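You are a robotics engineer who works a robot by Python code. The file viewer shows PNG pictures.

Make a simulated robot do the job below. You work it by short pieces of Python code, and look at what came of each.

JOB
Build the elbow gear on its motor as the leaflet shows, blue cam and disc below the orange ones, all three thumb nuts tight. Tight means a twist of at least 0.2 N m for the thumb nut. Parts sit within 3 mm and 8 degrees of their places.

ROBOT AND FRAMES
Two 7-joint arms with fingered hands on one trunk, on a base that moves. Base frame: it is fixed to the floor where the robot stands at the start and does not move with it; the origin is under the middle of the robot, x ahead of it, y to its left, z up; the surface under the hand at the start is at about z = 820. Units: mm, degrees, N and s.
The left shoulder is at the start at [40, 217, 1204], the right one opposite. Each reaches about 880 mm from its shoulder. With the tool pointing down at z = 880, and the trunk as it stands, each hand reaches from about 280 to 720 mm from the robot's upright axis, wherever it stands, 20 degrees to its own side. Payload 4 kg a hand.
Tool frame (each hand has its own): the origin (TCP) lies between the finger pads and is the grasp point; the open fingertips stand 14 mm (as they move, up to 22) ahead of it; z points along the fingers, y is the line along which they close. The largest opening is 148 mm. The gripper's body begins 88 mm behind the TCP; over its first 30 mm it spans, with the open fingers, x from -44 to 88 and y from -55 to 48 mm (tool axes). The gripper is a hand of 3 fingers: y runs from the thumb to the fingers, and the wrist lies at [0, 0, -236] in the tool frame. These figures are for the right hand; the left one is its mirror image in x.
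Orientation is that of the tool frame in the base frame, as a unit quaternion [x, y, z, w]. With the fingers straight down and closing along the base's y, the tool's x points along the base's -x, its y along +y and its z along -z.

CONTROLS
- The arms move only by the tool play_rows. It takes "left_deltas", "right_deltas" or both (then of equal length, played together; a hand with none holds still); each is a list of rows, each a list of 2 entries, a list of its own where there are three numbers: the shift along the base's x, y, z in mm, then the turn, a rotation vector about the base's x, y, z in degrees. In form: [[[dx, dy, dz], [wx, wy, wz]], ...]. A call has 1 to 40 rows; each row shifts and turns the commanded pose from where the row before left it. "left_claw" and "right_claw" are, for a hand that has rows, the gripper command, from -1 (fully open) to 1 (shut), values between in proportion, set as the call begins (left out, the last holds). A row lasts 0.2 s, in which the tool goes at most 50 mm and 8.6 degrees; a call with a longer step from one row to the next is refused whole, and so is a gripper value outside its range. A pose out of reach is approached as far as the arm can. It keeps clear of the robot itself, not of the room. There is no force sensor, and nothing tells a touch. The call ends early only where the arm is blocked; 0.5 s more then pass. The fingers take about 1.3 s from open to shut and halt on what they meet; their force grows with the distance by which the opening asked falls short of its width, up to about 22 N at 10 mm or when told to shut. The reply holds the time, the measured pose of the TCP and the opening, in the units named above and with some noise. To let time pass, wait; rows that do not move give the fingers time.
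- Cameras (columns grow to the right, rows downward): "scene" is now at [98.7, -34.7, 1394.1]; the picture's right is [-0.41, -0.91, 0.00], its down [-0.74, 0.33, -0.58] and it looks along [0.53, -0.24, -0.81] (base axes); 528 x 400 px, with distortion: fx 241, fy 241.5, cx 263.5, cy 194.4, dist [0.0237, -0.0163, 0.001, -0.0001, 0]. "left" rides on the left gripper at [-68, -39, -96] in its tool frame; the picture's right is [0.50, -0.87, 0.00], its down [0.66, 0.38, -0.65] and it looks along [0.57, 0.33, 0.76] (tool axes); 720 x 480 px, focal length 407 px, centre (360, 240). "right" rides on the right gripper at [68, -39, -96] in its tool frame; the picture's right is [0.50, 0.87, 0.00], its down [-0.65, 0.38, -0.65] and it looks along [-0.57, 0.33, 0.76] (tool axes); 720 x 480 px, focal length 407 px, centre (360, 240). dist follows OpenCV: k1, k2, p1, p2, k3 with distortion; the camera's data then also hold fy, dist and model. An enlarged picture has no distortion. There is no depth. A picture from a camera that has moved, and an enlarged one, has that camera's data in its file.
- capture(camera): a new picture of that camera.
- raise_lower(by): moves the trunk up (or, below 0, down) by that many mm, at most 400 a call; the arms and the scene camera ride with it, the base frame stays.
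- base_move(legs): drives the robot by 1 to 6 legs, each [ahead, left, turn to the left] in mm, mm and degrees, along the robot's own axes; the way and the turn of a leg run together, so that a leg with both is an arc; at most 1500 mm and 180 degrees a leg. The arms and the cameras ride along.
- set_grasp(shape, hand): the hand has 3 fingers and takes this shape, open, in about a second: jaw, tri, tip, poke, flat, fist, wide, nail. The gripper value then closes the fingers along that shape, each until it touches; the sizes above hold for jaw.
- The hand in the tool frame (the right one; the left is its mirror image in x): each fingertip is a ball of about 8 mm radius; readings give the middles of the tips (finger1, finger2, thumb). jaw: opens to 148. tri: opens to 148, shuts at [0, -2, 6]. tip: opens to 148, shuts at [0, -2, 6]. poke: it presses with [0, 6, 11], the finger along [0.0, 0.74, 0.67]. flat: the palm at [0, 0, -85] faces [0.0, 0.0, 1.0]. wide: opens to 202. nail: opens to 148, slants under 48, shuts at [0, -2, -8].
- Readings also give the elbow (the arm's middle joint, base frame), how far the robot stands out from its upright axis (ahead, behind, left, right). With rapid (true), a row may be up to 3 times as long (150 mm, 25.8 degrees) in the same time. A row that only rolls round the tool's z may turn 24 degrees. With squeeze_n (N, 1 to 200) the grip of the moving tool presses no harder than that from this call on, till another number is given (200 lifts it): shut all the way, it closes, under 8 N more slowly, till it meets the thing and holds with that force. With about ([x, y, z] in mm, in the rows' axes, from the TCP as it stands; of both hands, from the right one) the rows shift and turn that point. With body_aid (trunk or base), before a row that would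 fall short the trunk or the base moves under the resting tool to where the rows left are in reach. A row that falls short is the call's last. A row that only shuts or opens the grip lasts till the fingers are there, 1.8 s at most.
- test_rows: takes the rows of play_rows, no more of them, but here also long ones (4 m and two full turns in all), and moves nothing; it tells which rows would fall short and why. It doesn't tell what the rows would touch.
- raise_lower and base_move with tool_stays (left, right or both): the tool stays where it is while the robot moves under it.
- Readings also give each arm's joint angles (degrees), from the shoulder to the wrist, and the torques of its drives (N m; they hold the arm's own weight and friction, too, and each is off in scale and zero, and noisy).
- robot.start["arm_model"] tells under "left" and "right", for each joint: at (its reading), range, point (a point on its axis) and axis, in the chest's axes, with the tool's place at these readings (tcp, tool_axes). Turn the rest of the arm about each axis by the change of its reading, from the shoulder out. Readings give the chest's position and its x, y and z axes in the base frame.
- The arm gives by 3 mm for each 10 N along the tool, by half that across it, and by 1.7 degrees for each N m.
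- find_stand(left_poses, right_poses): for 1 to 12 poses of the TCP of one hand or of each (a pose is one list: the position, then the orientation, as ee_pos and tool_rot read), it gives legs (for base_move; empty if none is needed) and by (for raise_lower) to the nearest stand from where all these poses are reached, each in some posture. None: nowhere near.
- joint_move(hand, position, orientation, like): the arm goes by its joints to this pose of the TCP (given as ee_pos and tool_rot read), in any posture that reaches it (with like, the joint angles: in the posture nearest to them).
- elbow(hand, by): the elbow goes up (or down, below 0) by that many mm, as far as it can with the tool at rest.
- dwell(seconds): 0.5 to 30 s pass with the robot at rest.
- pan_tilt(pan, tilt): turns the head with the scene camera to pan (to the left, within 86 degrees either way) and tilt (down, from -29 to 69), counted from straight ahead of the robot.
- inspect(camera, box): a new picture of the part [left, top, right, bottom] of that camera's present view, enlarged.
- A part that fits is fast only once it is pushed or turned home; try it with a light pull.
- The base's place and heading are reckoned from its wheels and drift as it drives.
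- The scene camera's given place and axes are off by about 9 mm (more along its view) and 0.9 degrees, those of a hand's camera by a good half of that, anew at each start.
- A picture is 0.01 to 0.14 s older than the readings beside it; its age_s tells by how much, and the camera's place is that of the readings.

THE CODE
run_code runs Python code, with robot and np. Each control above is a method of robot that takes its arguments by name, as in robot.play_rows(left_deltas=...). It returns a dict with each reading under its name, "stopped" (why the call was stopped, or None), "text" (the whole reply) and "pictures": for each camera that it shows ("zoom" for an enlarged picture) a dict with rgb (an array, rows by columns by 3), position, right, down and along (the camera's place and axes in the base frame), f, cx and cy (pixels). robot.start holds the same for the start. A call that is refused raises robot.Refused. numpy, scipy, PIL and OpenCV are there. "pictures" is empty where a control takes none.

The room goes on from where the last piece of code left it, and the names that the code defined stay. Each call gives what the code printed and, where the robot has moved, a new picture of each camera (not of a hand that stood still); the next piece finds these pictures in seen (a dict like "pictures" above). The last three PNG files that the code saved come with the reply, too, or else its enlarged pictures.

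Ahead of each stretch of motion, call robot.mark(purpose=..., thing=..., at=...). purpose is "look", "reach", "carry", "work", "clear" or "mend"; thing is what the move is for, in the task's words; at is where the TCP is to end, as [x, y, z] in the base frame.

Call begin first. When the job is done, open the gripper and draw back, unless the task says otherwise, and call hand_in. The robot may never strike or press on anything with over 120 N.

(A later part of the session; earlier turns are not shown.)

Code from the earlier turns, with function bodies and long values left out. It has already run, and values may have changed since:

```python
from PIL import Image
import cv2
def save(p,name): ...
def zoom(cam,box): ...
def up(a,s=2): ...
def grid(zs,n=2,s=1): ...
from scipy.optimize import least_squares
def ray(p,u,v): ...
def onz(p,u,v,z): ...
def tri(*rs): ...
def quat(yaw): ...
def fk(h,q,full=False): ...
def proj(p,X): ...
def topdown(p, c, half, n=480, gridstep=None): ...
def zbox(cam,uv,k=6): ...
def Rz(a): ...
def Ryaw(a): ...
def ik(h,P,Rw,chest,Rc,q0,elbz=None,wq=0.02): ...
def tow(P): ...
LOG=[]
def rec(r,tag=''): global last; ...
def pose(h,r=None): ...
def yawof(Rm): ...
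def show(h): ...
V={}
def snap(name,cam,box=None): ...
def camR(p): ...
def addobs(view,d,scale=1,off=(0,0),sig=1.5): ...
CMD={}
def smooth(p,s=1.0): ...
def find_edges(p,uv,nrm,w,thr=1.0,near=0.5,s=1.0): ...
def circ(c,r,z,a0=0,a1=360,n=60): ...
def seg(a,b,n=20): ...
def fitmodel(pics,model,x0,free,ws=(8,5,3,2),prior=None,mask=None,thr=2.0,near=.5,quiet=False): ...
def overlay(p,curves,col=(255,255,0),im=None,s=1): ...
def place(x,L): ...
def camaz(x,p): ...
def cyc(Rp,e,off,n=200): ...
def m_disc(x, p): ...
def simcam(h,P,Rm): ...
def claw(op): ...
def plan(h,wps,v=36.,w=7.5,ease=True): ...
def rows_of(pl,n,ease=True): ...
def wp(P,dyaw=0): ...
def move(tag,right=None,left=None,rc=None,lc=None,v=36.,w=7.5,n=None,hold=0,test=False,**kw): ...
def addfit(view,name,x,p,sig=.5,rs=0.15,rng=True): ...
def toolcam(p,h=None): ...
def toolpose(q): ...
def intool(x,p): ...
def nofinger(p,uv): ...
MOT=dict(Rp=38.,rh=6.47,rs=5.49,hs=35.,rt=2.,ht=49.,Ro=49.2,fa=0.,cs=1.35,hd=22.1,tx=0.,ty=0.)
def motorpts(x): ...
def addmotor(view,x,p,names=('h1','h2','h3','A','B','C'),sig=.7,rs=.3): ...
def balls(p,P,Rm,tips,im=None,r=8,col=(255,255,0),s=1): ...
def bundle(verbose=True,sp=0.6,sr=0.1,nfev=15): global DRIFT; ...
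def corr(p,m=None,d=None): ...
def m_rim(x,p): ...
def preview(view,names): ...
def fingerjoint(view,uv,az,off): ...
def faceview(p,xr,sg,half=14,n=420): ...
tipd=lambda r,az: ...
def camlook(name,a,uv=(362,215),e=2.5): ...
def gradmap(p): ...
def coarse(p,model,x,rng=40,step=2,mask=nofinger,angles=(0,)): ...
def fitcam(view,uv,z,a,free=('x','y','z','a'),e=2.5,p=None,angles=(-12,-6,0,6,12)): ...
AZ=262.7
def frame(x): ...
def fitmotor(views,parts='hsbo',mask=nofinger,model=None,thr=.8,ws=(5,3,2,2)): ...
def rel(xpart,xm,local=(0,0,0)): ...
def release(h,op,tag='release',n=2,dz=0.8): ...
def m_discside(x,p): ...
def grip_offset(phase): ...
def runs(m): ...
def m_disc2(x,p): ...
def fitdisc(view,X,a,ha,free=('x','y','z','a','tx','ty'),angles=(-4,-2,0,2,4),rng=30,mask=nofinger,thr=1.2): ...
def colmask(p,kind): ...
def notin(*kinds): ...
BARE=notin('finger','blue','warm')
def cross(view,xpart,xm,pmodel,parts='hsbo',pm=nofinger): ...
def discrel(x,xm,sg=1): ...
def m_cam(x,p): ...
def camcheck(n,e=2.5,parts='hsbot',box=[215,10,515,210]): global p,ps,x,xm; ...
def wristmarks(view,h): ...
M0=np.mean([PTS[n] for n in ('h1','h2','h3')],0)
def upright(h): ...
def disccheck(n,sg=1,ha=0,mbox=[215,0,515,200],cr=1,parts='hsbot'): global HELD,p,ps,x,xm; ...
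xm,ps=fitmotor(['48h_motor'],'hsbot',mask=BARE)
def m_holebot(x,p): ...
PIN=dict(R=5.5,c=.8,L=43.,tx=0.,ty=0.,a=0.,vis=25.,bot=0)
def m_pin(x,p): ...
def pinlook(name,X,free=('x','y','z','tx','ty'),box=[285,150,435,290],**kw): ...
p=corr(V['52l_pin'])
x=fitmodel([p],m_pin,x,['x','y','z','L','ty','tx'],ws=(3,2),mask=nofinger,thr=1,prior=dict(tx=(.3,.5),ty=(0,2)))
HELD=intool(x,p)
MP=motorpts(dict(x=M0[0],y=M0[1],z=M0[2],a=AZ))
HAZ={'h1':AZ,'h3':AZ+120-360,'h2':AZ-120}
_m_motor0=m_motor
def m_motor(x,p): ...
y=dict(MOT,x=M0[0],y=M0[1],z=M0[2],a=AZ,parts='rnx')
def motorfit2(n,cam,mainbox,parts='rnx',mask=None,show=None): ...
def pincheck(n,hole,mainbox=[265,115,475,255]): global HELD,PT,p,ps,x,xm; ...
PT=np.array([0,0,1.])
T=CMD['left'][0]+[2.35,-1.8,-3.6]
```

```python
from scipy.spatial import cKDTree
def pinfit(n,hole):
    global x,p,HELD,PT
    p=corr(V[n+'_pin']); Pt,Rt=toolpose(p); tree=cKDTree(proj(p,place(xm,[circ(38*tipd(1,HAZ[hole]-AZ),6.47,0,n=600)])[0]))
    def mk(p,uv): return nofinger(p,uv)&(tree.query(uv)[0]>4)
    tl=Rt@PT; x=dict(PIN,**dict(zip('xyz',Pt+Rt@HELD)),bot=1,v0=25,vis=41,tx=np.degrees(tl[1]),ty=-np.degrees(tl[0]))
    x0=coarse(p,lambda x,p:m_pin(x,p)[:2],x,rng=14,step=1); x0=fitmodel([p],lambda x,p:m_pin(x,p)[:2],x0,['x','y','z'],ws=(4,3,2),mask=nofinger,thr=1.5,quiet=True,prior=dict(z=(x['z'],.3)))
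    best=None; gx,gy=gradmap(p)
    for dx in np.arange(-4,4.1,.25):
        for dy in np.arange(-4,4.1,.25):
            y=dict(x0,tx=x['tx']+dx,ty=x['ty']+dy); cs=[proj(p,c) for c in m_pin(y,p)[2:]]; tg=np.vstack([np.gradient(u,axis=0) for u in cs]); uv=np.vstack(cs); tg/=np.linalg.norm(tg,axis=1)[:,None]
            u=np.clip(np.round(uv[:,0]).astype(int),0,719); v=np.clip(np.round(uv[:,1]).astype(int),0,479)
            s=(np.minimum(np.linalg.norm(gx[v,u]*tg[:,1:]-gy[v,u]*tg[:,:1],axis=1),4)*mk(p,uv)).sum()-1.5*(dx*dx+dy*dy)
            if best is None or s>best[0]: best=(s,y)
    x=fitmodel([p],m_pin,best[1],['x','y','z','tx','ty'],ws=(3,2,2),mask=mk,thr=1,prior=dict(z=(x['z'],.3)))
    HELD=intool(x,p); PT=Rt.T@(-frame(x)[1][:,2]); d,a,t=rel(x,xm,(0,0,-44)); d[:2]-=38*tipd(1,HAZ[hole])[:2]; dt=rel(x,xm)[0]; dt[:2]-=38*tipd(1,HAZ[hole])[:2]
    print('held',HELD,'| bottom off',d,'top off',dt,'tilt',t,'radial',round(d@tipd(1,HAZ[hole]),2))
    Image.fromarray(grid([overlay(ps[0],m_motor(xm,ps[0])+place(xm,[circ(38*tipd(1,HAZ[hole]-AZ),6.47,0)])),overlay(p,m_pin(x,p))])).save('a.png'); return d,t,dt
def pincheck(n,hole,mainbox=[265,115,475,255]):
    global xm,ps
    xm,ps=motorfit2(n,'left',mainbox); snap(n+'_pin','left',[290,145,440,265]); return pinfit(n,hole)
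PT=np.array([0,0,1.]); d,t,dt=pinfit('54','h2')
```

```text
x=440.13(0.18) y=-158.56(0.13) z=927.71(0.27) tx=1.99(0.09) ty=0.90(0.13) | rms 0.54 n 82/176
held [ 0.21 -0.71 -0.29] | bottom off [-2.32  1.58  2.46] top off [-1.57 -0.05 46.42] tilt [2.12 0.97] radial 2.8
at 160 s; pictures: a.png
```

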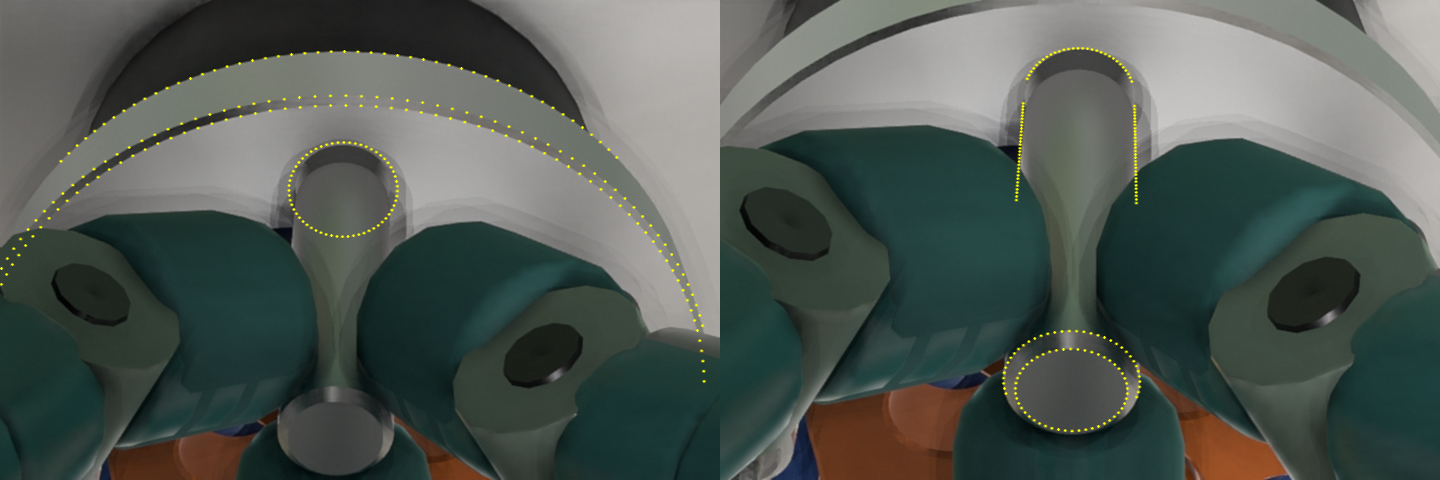

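```python
def pin_manual(n,hole,apex):
    """apex: picture point of the middle of the pin's lower edge"""
    global x,HELD,PT
    p=corr(V[n+'_pin']); Pt,Rt=toolpose(p)
    def f(v):
        y=dict(x,tx=v[0],ty=v[1]); c=m_pin(y,p)[-1]; return proj(p,(c[14]+c[15])/2)[0]-apex
    v=least_squares(f,[0,0]).x; x=dict(x,tx=v[0],ty=v[1])
    x=fitmodel([p],m_pin,x,['x','y','z','tx','ty'],ws=(3,2,2),mask=nofinger,thr=.7,prior=dict(z=(x['z'],.3)))
    HELD=intool(x,p); PT=Rt.T@(-frame(x)[1][:,2]); d,a,t=rel(x,xm,(0,0,-44)); d[:2]-=38*tipd(1,HAZ[hole])[:2]; dt=rel(x,xm)[0]; dt[:2]-=38*tipd(1,HAZ[hole])[:2]
    print('held',HELD,'| bottom off',d,'top off',dt,'tilt',t,'radial',round(d@tipd(1,HAZ[hole]),2))
    Image.fromarray(np.hstack([overlay(p,m_pin(x,p),s=2)[:,480:960],up(p['rgb'],2)[:,480:960]])).save('a.png'); return d,t,dt
d,t,dt=pin_manual('54','h2',(360,70))
```

```text
x=440.26(0.15) y=-158.68(0.11) z=927.71(0.22) tx=0.13(0.07) ty=-1.67(0.08) | rms 0.40 n 104/176
held [ 0.35 -0.61 -0.29] | bottom off [-0.22  0.03  2.44] top off [-1.45 -0.17 46.43] tilt [ 0.26 -1.59] radial 0.19
at 160 s; pictures: a.png
```

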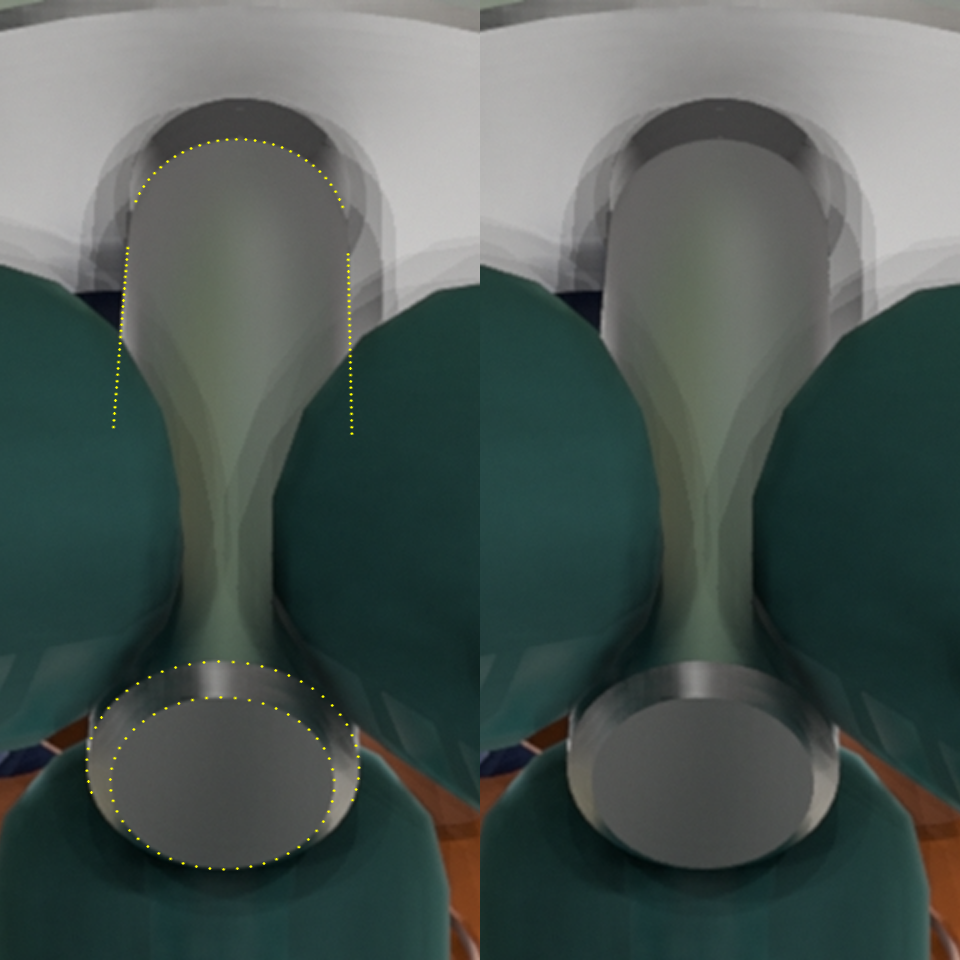

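```python
P=CMD['left'][0]
robot.mark(purpose='work',thing='pin',at=list(P+[1,0,-8]))
r=move('insert pin1',left=[wp(P+[.25,0,-4.2]),wp(P+[1.0,.1,-8.2])],n=5)
print(r['left_joint torques'],LOG[-2][1]['left_joint torques'])
d,t,dt=pincheck('55','h2')
```

```text
left [ 442.2 -157.3  919.4] yaw 173.12 z axis [-0.13 -0.22] open 8.0 q [73.5, 26.4, -80.6, 129.4, -144.5, 125.2, 147.2] elbow [495.5, 112.4, 1112.2] t 161.5
   cmd [ 442.02 -160.    917.29] yaw 172.70 err [0.18 2.7  2.11] tips [[-10.5, 5.2, 6.0], [9.5, 6.1, 5.9], [0.1, -12.0, 6.0]]
["left joints allow a turn about the tool's z of: [350.0, -40.0]"]
[15.05, 0.21, 5.67, 0.91, -0.14, -0.08, 0.04] [15.76, 1.09, 6.26, 1.17, 0.04, 0.06, 0.02]
x=472.96(0.03) y=-180.30(0.02) z=881.80(0.05) a=262.79(0.02) tx=-0.15(0.02) ty=-0.05(0.02) | rms 0.41 n 229/632
screws 2
x=442.55(0.14) y=-157.40(0.11) z=920.88(0.22) tx=-0.08(0.08) ty=-0.20(0.08) | rms 0.40 n 93/176
held [ 0.72 -0.7  -0.22] | bottom off [ 0.   -0.13 -4.84] top off [-0.12 -0.19 39.16] tilt [ 0.08 -0.15] radial -0.08
at 162 s; pictures: scene, left, a.png
```

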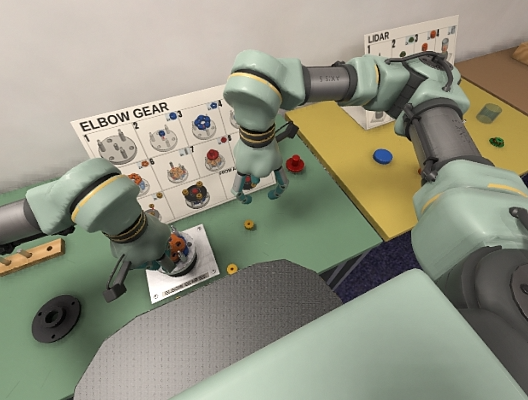

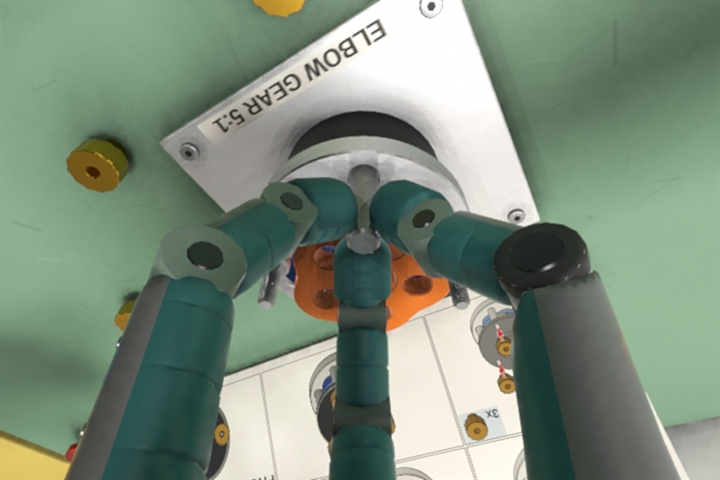

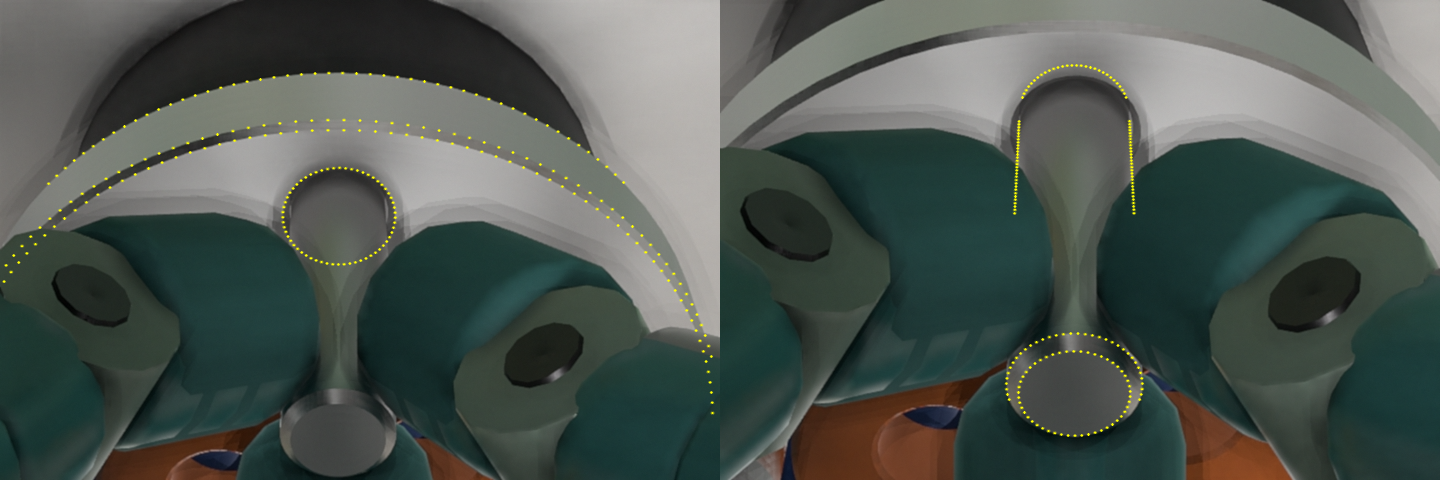

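```python
robot.mark(purpose='clear',thing='pin',at=list(CMD['left'][0]))
r=move('release',left=[wp(CMD['left'][0]+[0,0,-.3])],n=1,hold=2,lc=claw(24))
def pintop(n,hole,z=33,box=[290,145,440,265]):
    global xm,ps
    xm,ps=motorfit2(n,'left',[265,115,475,255]); snap(n+'_pin','left',box); p=corr(V[n+'_pin']); best=None
    X=motorpts(xm)[hole]; top=lambda x,p:m_pin(x,p)[:2]; gx,gy=gradmap(p)
    for h in np.arange(28,45,.2):
        y=dict(PIN,x=X[0],y=X[1],z=X[2]+h); cs=[proj(p,c) for c in top(y,p)]; tg=np.vstack([np.gradient(u,axis=0) for u in cs]); uv=np.vstack(cs); tg/=np.linalg.norm(tg,axis=1)[:,None]
        u=np.clip(np.round(uv[:,0]).astype(int),0,719); v=np.clip(np.round(uv[:,1]).astype(int),0,479)
        s=(np.minimum(np.linalg.norm(gx[v,u]*tg[:,1:]-gy[v,u]*tg[:,:1],axis=1),6)*nofinger(p,uv)).sum()
        if best is None or s>best[0]: best=(s,y)
    y=fitmodel([p],top,best[1],['x','y','z'],ws=(4,3,2),mask=nofinger,thr=1.5,prior=dict(x=(X[0],.15),y=(X[1],.15)))
    print('pin top above plate',frame(y)[0]-X); Image.fromarray(overlay(p,top(y,p))).save('a.png'); return y,p
y,q=pintop('56','h2')
```

```text
left [ 440.6 -157.5  918.3] yaw 173.12 z axis [-0.13 -0.22] open 24.8 q [73.3, 26.4, -80.7, 129.4, -144.7, 125.1, 147.2] elbow [496.1, 111.2, 1112.2] t 163.1
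   cmd [ 442.02 -160.    916.99] yaw 172.70 err [-1.42  2.5   1.31] tips [[-17.6, 10.1, 5.6], [18.9, 10.8, 4.9], [-0.2, -19.8, 5.0]]
["left joints allow a turn about the tool's z of: [350.0, -40.0]"]
x=472.61(0.05) y=-180.10(0.03) z=880.57(0.10) a=262.90(0.02) tx=-0.14(0.03) ty=-0.03(0.05) | rms 0.44 n 168/632
screws 2
x=442.33(0.10) y=-157.16(0.08) z=912.20(0.16) | rms 0.39 n 85/86
pin top above plate [ 0.03  0.02 31.7 ]
at 163 s; pictures: scene, left, a.png
```

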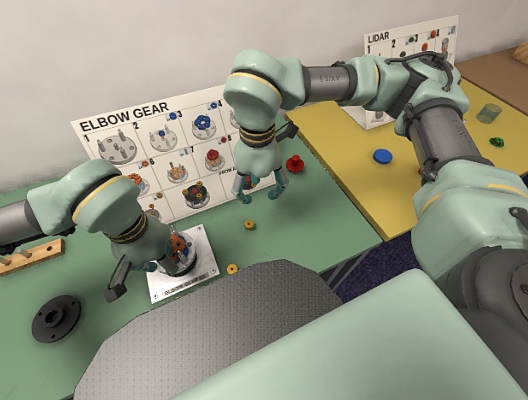

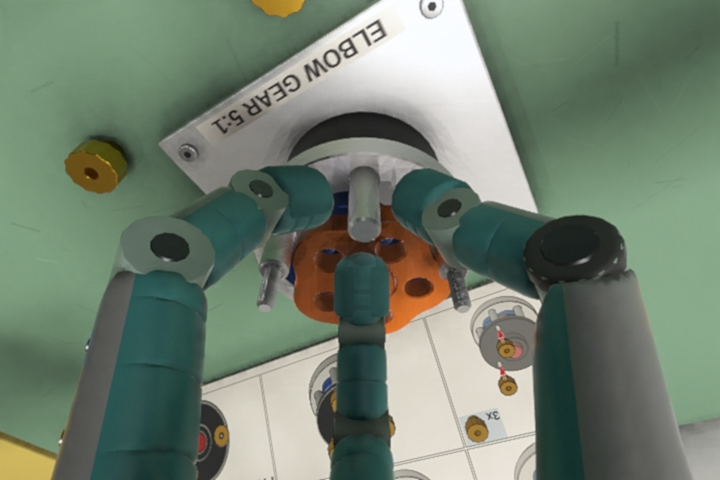

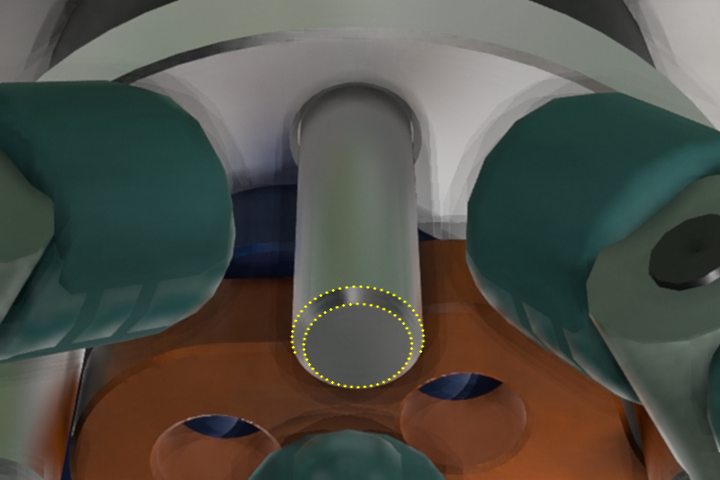

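```python
def to_pin(name,X,ya,via):
    P=CMD['left'][0]; dy=ya-via[1]; T=np.array(X)-[.3,1.8,1.8]
    path=[wp([P[0],P[1],958])]+[wp(v,dy*f) for v,f in via[0]]+[wp([T[0],T[1],900]),wp(T)]
    robot.mark(purpose='reach',thing='pin',at=list(T))
    move('to '+name,left=path,w=8,v=33)
    return pinlook(name+'_l',np.array(X))
x,p=to_pin('57',[671.8,127.2,868.4],113,([([480,-90,960],.25),([650,100,920],.75)],172.7))
Image.fromarray(overlay(p,m_pin(x,p))).save('a.png')
```

```text
left [670.4 130.  869.4] yaw 113.00 z axis [-0.32 -0.06] open 24.2 q [79.9, 52.9, -91.4, 80.1, -123.1, 95.4, 29.2] elbow [424.4, 260.9, 1161.2] t 167.2
   cmd [671.5 125.4 866.6] yaw 113.00 err [-1.1  4.6  2.8] tips [[-17.6, 10.1, 5.6], [16.9, 10.1, 4.9], [-0.2, -19.8, 5.0]]
["left joints allow a turn about the tool's z of: [200.0, -160.0]"]
x=673.65(0.02) y=127.01(0.17) z=869.09(0.20) tx=0.40(0.41) ty=0.03(0.08) | rms 0.23 n 139/146
in tool [ 2.42 -1.47  1.03]
at 167 s; pictures: scene, left, a.png
```

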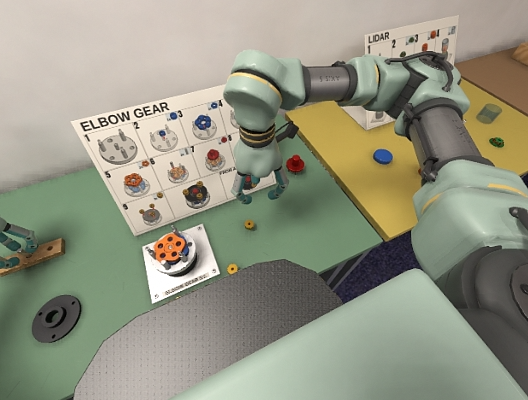

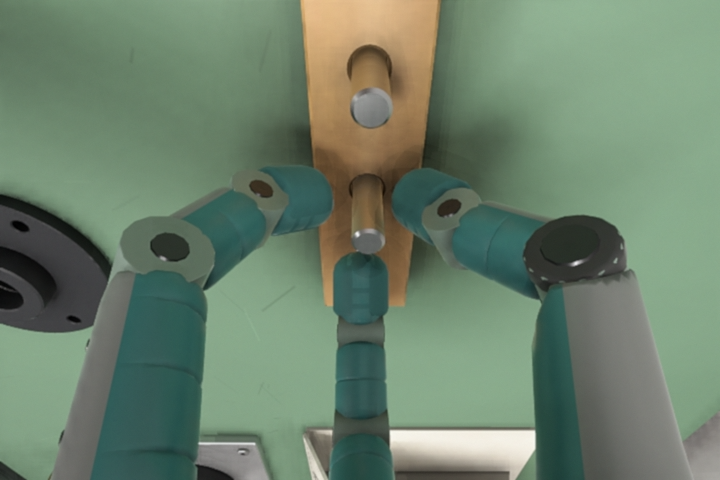

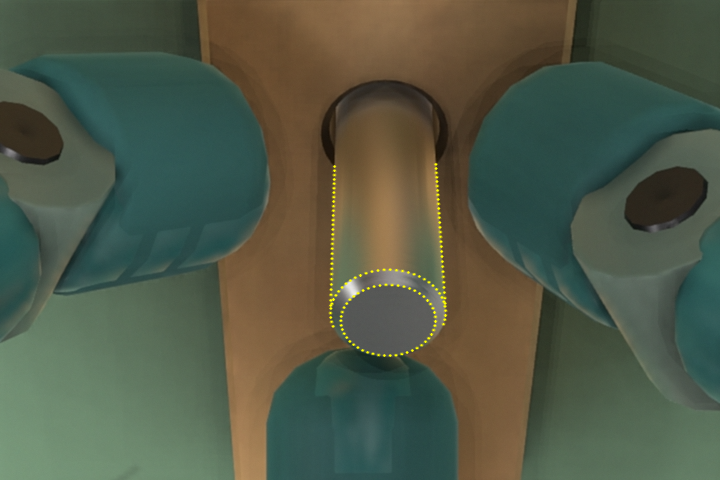

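```python
def grip_pin(name):
    global x,p,HELD,PT
    Pt,Rt=toolpose(p); d=Rt@(intool(x,p)-[.4,-.7,.2]); d[:2]*=.7
    move('grip '+name,left=[wp(CMD['left'][0]+d)],n=1,hold=9,lc=1,squeeze_n=4)
    x,p=pinlook(name+'_g',frame(x)[0]); HELD=intool(x,p); PT=np.array([0,0,1.])
def carry_pin(name,hole,via,y0,right=None):
    ya=HAZ[hole]+30; ya=ya-360 if ya>200 else ya; out=tipd(1,HAZ[hole])
    tgt=MP[hole]+3.0*out+[0,0,5+44]-Ryaw(ya)@HELD-[0,1.5,1]; print(tgt); P=CMD['left'][0]; dy=ya-y0
    robot.mark(purpose='carry',thing='pin',at=list(tgt))
    move('lift '+name,left=[wp(P+[0,0,24])],v=8)
    path=[wp(P+[0,0,42])]+[wp(v,dy*f) for v,f in via]+[wp([tgt[0],tgt[1],957]),wp(tgt)]
    move('carry '+name,left=path,right=right,v=27,w=8)
grip_pin('58'); 
ok=abs(HELD[2])<2.5 and 5<last['left_opening']<11; print(ok)
if ok:
    carry_pin('59','h3',[([640,85,930],.15),([545,-60,965],.7),([513,-140,964],.15)],113)
    d,t,dt=pincheck('59','h3')
```

```text
left [671.3 128.6 868.2] yaw 113.00 z axis [-0.32 -0.06] open 8.8 q [79.9, 52.7, -91.4, 80.0, -123.2, 95.4, 29.4] elbow [424.2, 261.5, 1160.4] t 169.3
   cmd [672.55 124.31 865.76] yaw 113.00 err [-1.25  4.29  2.44] tips [[-9.3, 5.3, 6.7], [11.7, 5.9, 6.4], [0.1, -10.9, 4.7]]
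["left joints allow a turn about the tool's z of: [200.0, -160.0]"]
x=676.02(0.40) y=130.14(3.23) z=869.07(3.84) tx=0.36(1.68) ty=-0.30(0.39) | rms 0.46 n 31/146
in tool [ 0.34 -6.16  0.65]
True
[ 505.21 -162.75  930.24]
left [671.7 125.3 892.1] yaw 113.00 z axis [-0.32 -0.06] open 8.7 q [82.7, 53.1, -91.7, 81.2, -123.2, 98.3, 28.6] elbow [426.7, 264.1, 1176.5] t 170.7
   cmd [672.55 124.31 889.76] yaw 113.00 err [-0.85  0.99  2.34] tips [[-9.3, 5.3, 6.7], [11.7, 5.9, 6.4], [0.1, -10.9, 4.7]]
["left joints allow a turn about the tool's z of: [200.0, -160.0]"]
left [ 504.5 -162.   934.8] yaw 53.39 z axis [ 0.05 -0.1 ] open 8.9 q [88.0, 27.3, -93.6, 117.1, -127.0, 104.9, 27.6] elbow [507.0, 117.0, 1187.4] t 174.5
   cmd [ 505.21 -162.75  930.24] yaw 52.70 err [-0.71  0.75  4.56] tips [[-10.7, 3.7, 5.9], [10.0, 6.2, 3.8], [0.5, -11.9, 6.1]]
["left joints allow a turn about the tool's z of: [210.0, -170.0]"]
x=472.52(0.02) y=-179.53(0.02) z=882.07(0.06) a=262.85(0.02) tx=-0.06(0.02) ty=0.15(0.02) | rms 0.40 n 248/632
screws 2
x=509.84(0.27) y=-165.94(0.12) z=934.58(0.35) tx=2.37(0.11) ty=0.07(0.19) | rms 0.62 n 68/176
held [-0.09 -7.14  0.59] | bottom off [2.22 0.63 8.66] top off [ 2.16 -1.24 52.62] tilt [ 2.43 -0.08] radial 2.29
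at 174 s; pictures: scene, left, a.png
```

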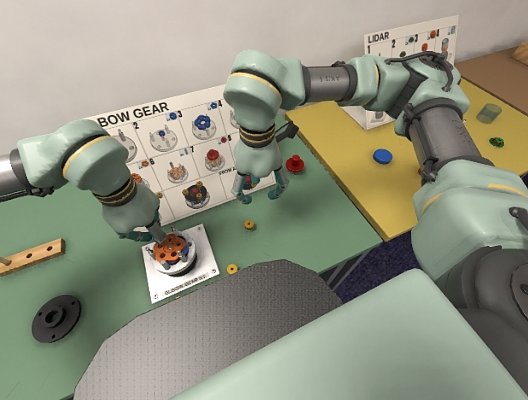

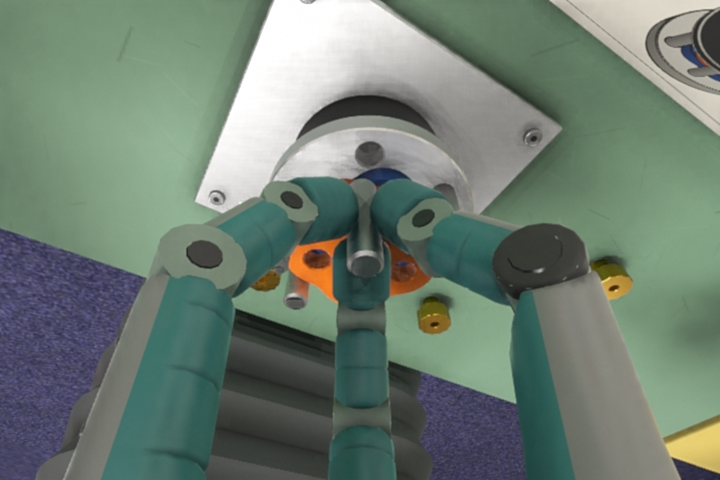

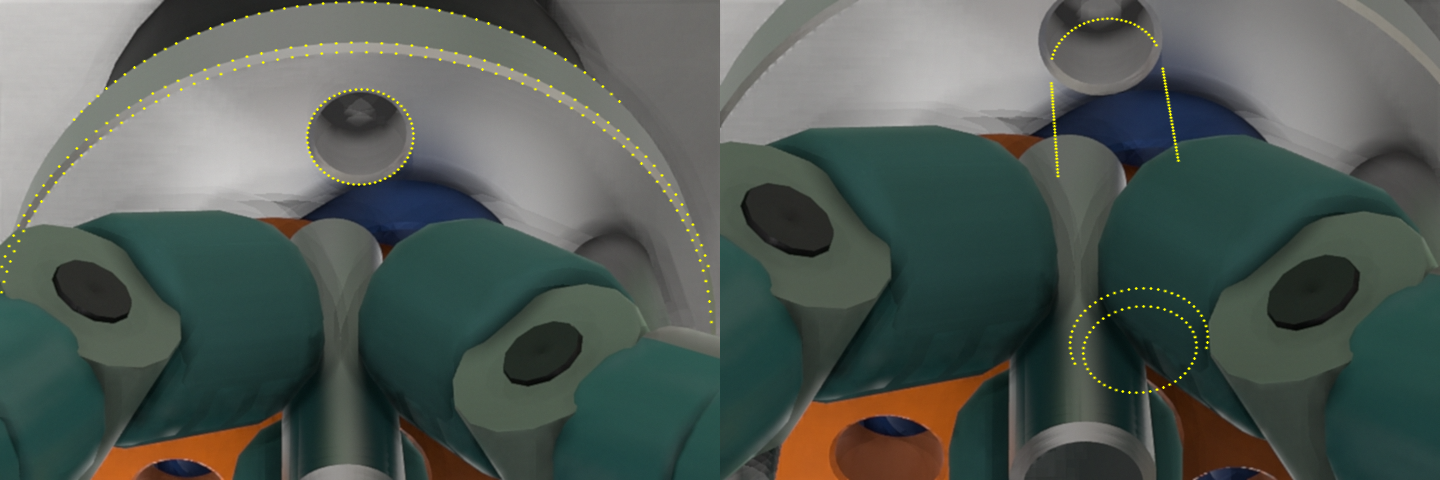

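```python
print(last['left_joint torques'])
def pinfit2(n,hole,top,apex,zguess,box=[290,160,440,300],take=True):
    global x,p,HELD,PT
    if take: snap(n+'_pin','left',box)
    p=corr(V[n+'_pin']); Pt,Rt=toolpose(p); full=corr(V[n+'_full']); X=onz(full,*top,Pt[2]-zguess)
    x=dict(PIN,**dict(zip('xyz',X)),bot=1,v0=33,vis=41); T=lambda x,p:m_pin(x,p)[:2]
    x=coarse(p,T,x,rng=14,step=1); x=fitmodel([p],T,x,['x','y','z'],ws=(5,4,3,2),thr=1.5,mask=None,quiet=True)
    ap=proj(p,onz(full,*apex,X[2]-44))[0]
    def f(v):
        c=m_pin(dict(x,tx=v[0],ty=v[1]),p)[-1]; return proj(p,(c[14]+c[15])/2)[0]-ap
    v=least_squares(f,[0,0]).x; x=dict(x,tx=v[0],ty=v[1])
    def mod(x,p): return m_pin(x,p)+(m_pin(dict(x,v0=2,vis=-intool_z+1),p)[2:4] if intool_z<-5 else [])
    intool_z=intool(x,p)[2]
    x=fitmodel([p],mod,x,['x','y','z','tx','ty'],ws=(5,3,2,2),mask=lambda p,uv:nofinger(p,uv)|(uv[:,1]>ap[1]+150),thr=.7)
    HELD=intool(x,p); PT=Rt.T@(-frame(x)[1][:,2]); d,a,t=rel(x,xm,(0,0,-44)); d[:2]-=38*tipd(1,HAZ[hole])[:2]; dt=rel(x,xm)[0]; dt[:2]-=38*tipd(1,HAZ[hole])[:2]
    print('held',HELD,'| bottom off',d,'top off',dt,'tilt',t,'radial',round(d@tipd(1,HAZ[hole]),2))
    Image.fromarray(overlay(p,mod(x,p),s=2)).save('a.png'); return d,t,dt
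d,t,dt=pinfit2('59','h3',(365,264),(362,179),-12)
snap('59o','right',[200,275,380,425]); snap('59s','scene',zbox('scene',(170,248))); q=corr(V['59o']); s=corr(V['59s'])
Image.fromarray(grid([overlay(q,m_pin(dict(x,v0=2),q)+m_motor(dict(xm,parts='hs'),q)),up(s['rgb'],1.2),V['58_g']])).save('b.png')
```

```text
[13.74, 0.77, 5.32, -0.03, 0.14, -0.21, 0.06]
x=506.17(0.14) y=-162.44(0.07) z=948.04(0.17) tx=-0.13(0.07) ty=3.10(0.08) | rms 0.36 n 171/236
held [ -0.7   -2.13 -12.88] | bottom off [-3.8   2.22 22.13] top off [-1.54  2.26 66.07] tilt [-0.06  2.95] radial -2.65
at 174 s; pictures: a.png, b.png
```

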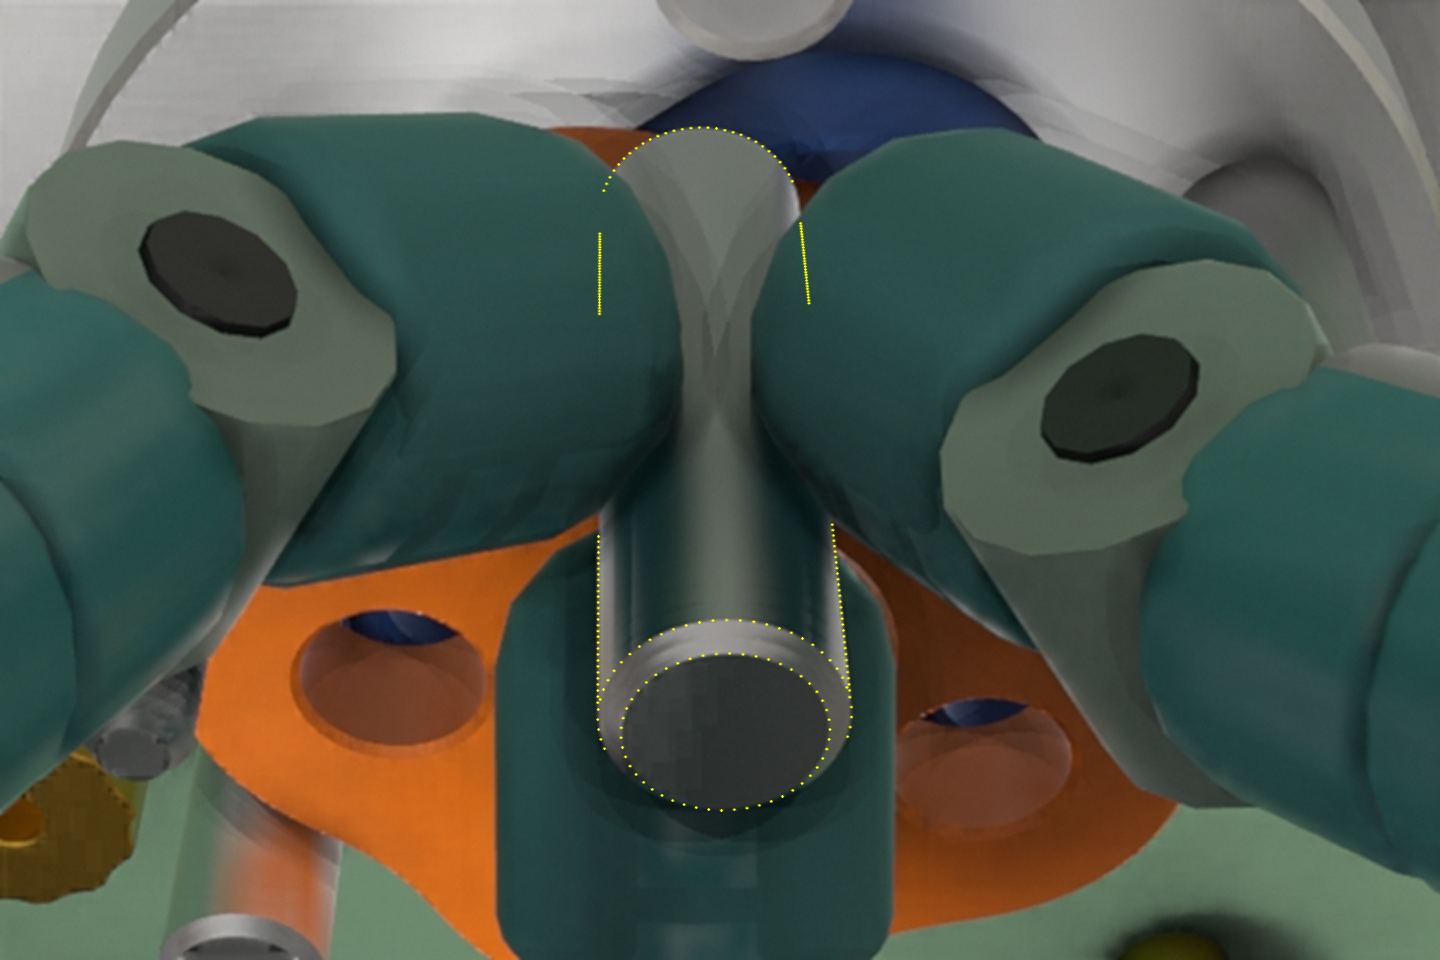

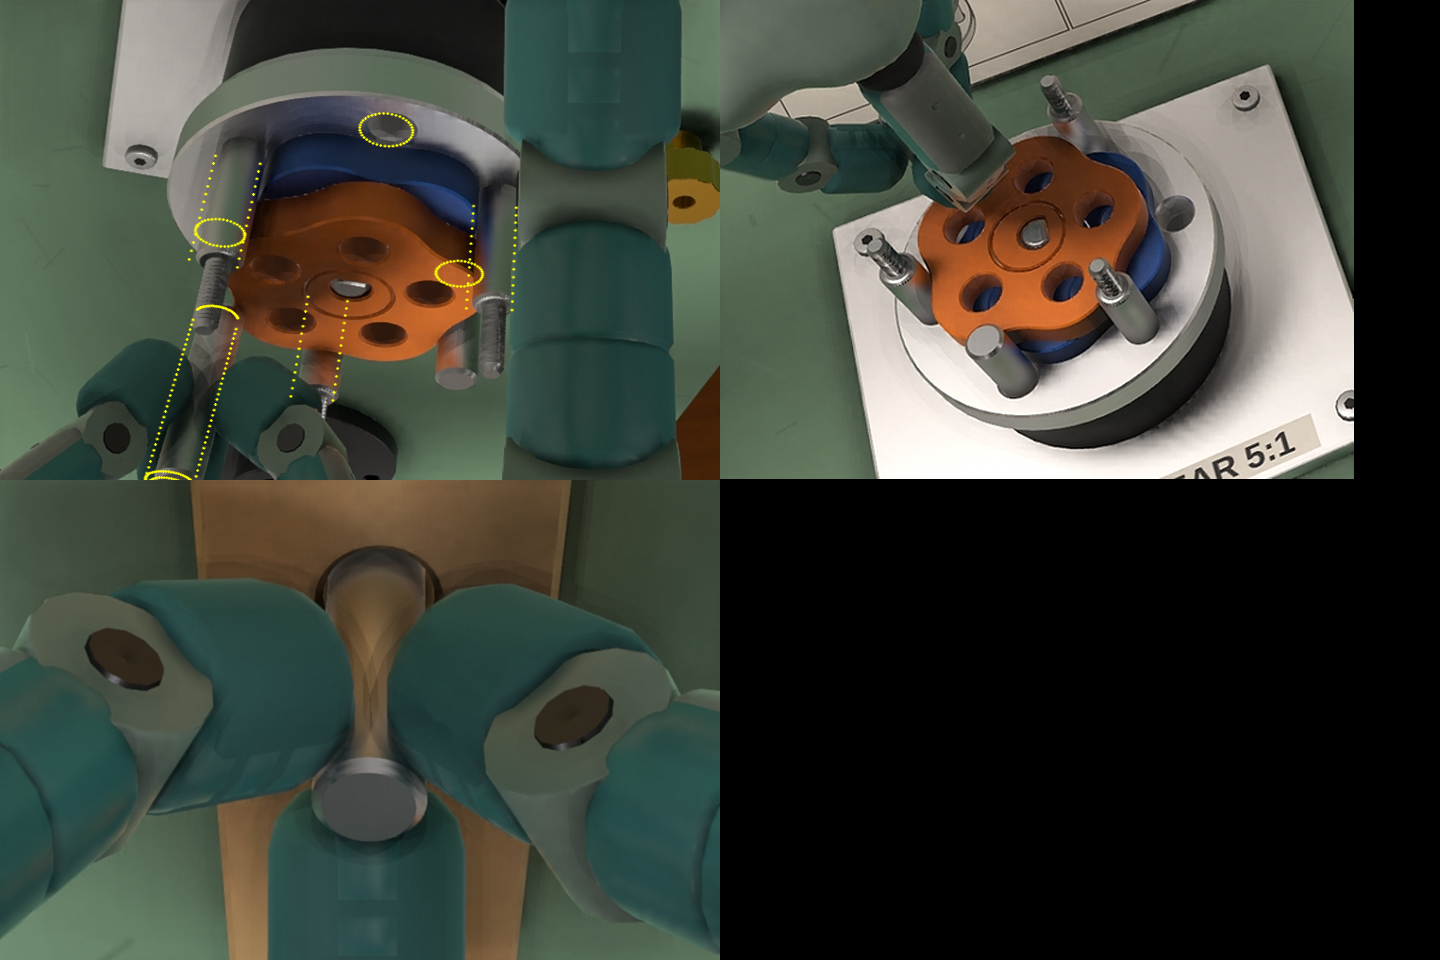

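```python
import inspect as _i
print(CMD)
print(last['text'] if isinstance(last,dict) and 'text' in last else type(last))
r=robot.capture(camera='left')
from PIL import Image
Image.fromarray(r['pictures']['left']['rgb']).save('cur_left.png')
r2=robot.inspect(camera='right',box=[200,275,380,425])
Image.fromarray(r2['pictures']['zoom']['rgb']).save('cur_right.png')
r3=robot.inspect(camera='left',box=[265,115,475,315])
Image.fromarray(r3['pictures']['zoom']['rgb']).save('cur_leftz.png')
print(r['text'])
```

```text
{'left': [array([ 505.21, -162.75,  930.24]), array([[-0.61, -0.8 ,  0.  ],
       [-0.8 ,  0.61,  0.  ],
       [-0.  , -0.  , -1.  ]])], 'right': [array([ 455., -400.,  985.]), array([[-0.34, -0.94, -0.  ],
       [-0.94,  0.34, -0.  ],
       [ 0.  ,  0.  , -1.  ]])]}
clock: 174.5
left_ee_pos: [504.5, -162.0, 934.8]
left_tool_rot: [-0.449, 0.893, -0.001, 0.0]
left_opening: 8.9
left_shape: jaw
left_fingertips: [[-10.7, 3.7, 5.9], [10.0, 6.2, 3.8], [0.5, -11.9, 6.1]]
left_joint angles: [88.0, 27.3, -93.6, 117.1, -127.0, 104.9, 27.6]
left_joint torques: [13.74, 0.77, 5.32, -0.03, 0.14, -0.21, 0.06]
left_elbow: [507.0, 117.0, 1187.4]
right_ee_pos: [454.3, -399.2, 983.1]
right_tool_rot: [-0.574, 0.819, 0.004, -0.001]
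right_opening: 43.9
right_shape: jaw
right_fingertips: [[25.2, 15.1, 5.8], [-25.4, 15.0, 6.0], [0.0, -30.4, 6.3]]
right_joint angles: [84.9, 41.0, -79.6, 125.9, -130.3, 120.9, 55.8]
right_joint torques: [17.73, 0.53, 3.69, 0.47, -0.03, -0.06, -0.06]
right_elbow: [360.4, -660.7, 1180.8]
left joints allow a turn about the tool's z of: [210.0, -170.0]
trunk travel left (down, up): [-376.0, 130.0]
robot x, y, heading: [83.2, -189.4, -7.3]
stands out: [509.0, 276.0, 417.0, 503.0]
chest position: [89.0, -189.7, 1202.8]
chest axes: [[0.9918, -0.1277, -0.0042], [0.1277, 0.9918, 0.0004], [0.0041, -0.0009, 1.0]]
head pan, tilt: [-24.3, 54.2]
taken
at 174 s; pictures: cur_left.png, cur_right.png, cur_leftz.png
```

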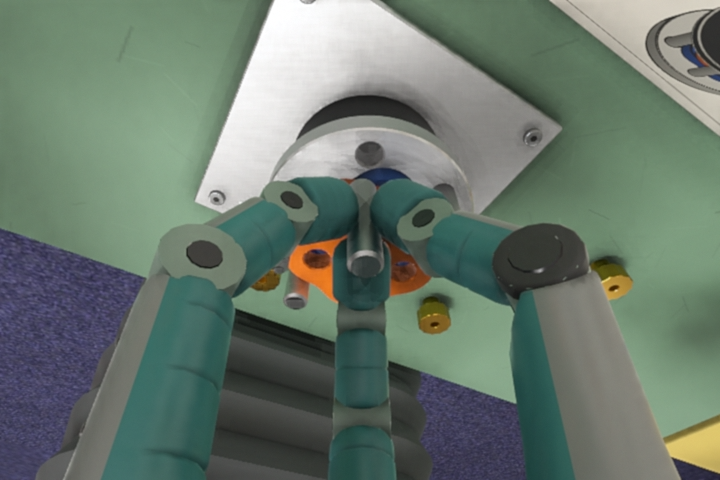

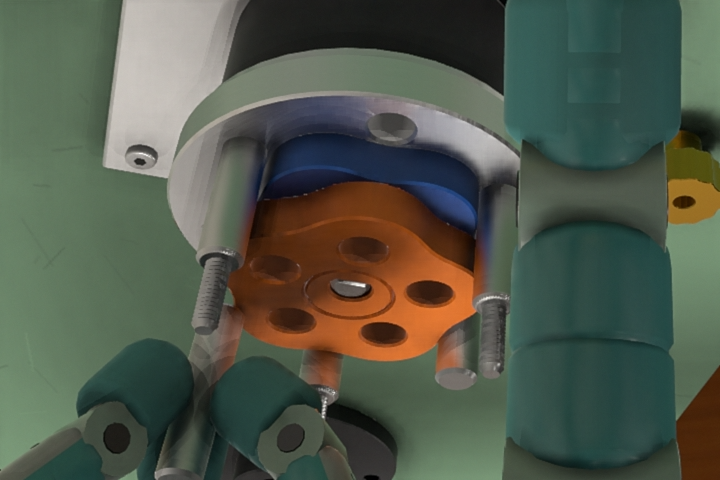

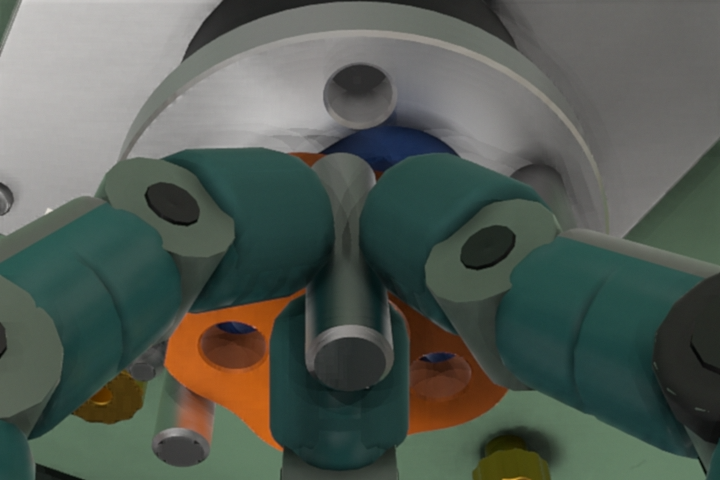

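```python
P=CMD['left'][0].copy()
robot.mark(purpose='mend',thing='pin',at=[509.0,-164.6,936.0])
move('pin2 off rim',left=[wp(P+[0,0,6]),wp(P+[3.8,-1.8,6])],v=4)
xm,ps=motorfit2('m1','left',[265,115,475,255])
snap('m1_pin','left',[290,160,440,300])
Image.fromarray(V['m1_full']['rgb']).save('b.png')
Image.fromarray(V['m1_pin']['rgb']).save('c.png')
d,t,dt=pinfit2('m1','h3',(365,264),(362,179),-12,take=False)
```

```text
left [ 507.9 -164.6  937.7] yaw 52.72 z axis [-0.1  -0.05] open 7.7 q [88.6, 27.1, -93.5, 116.5, -126.3, 105.0, 26.6] elbow [507.5, 115.3, 1194.3] t 176.5
   cmd [ 509.01 -164.55  936.24] yaw 52.70 err [-1.11 -0.05  1.46] tips [[-9.4, 6.0, 5.7], [11.2, 5.9, 4.9], [0.5, -11.9, 6.1]]
["left joints allow a turn about the tool's z of: [210.0, -170.0]"]
x=473.05(0.02) y=-180.31(0.02) z=882.85(0.05) a=262.84(0.02) tx=-0.02(0.02) ty=0.10(0.02) | rms 0.38 n 260/632
screws 2
x=507.66(0.16) y=-164.81(0.07) z=951.22(0.19) tx=0.71(0.08) ty=0.44(0.11) | rms 0.46 n 170/236
held [  1.08  -1.08 -11.54] | bottom off [-0.78  1.29 24.45] top off [-0.52  0.73 68.45] tilt [0.73 0.33] radial -0.22
at 176 s; pictures: scene, left, b.png, c.png, a.png
```

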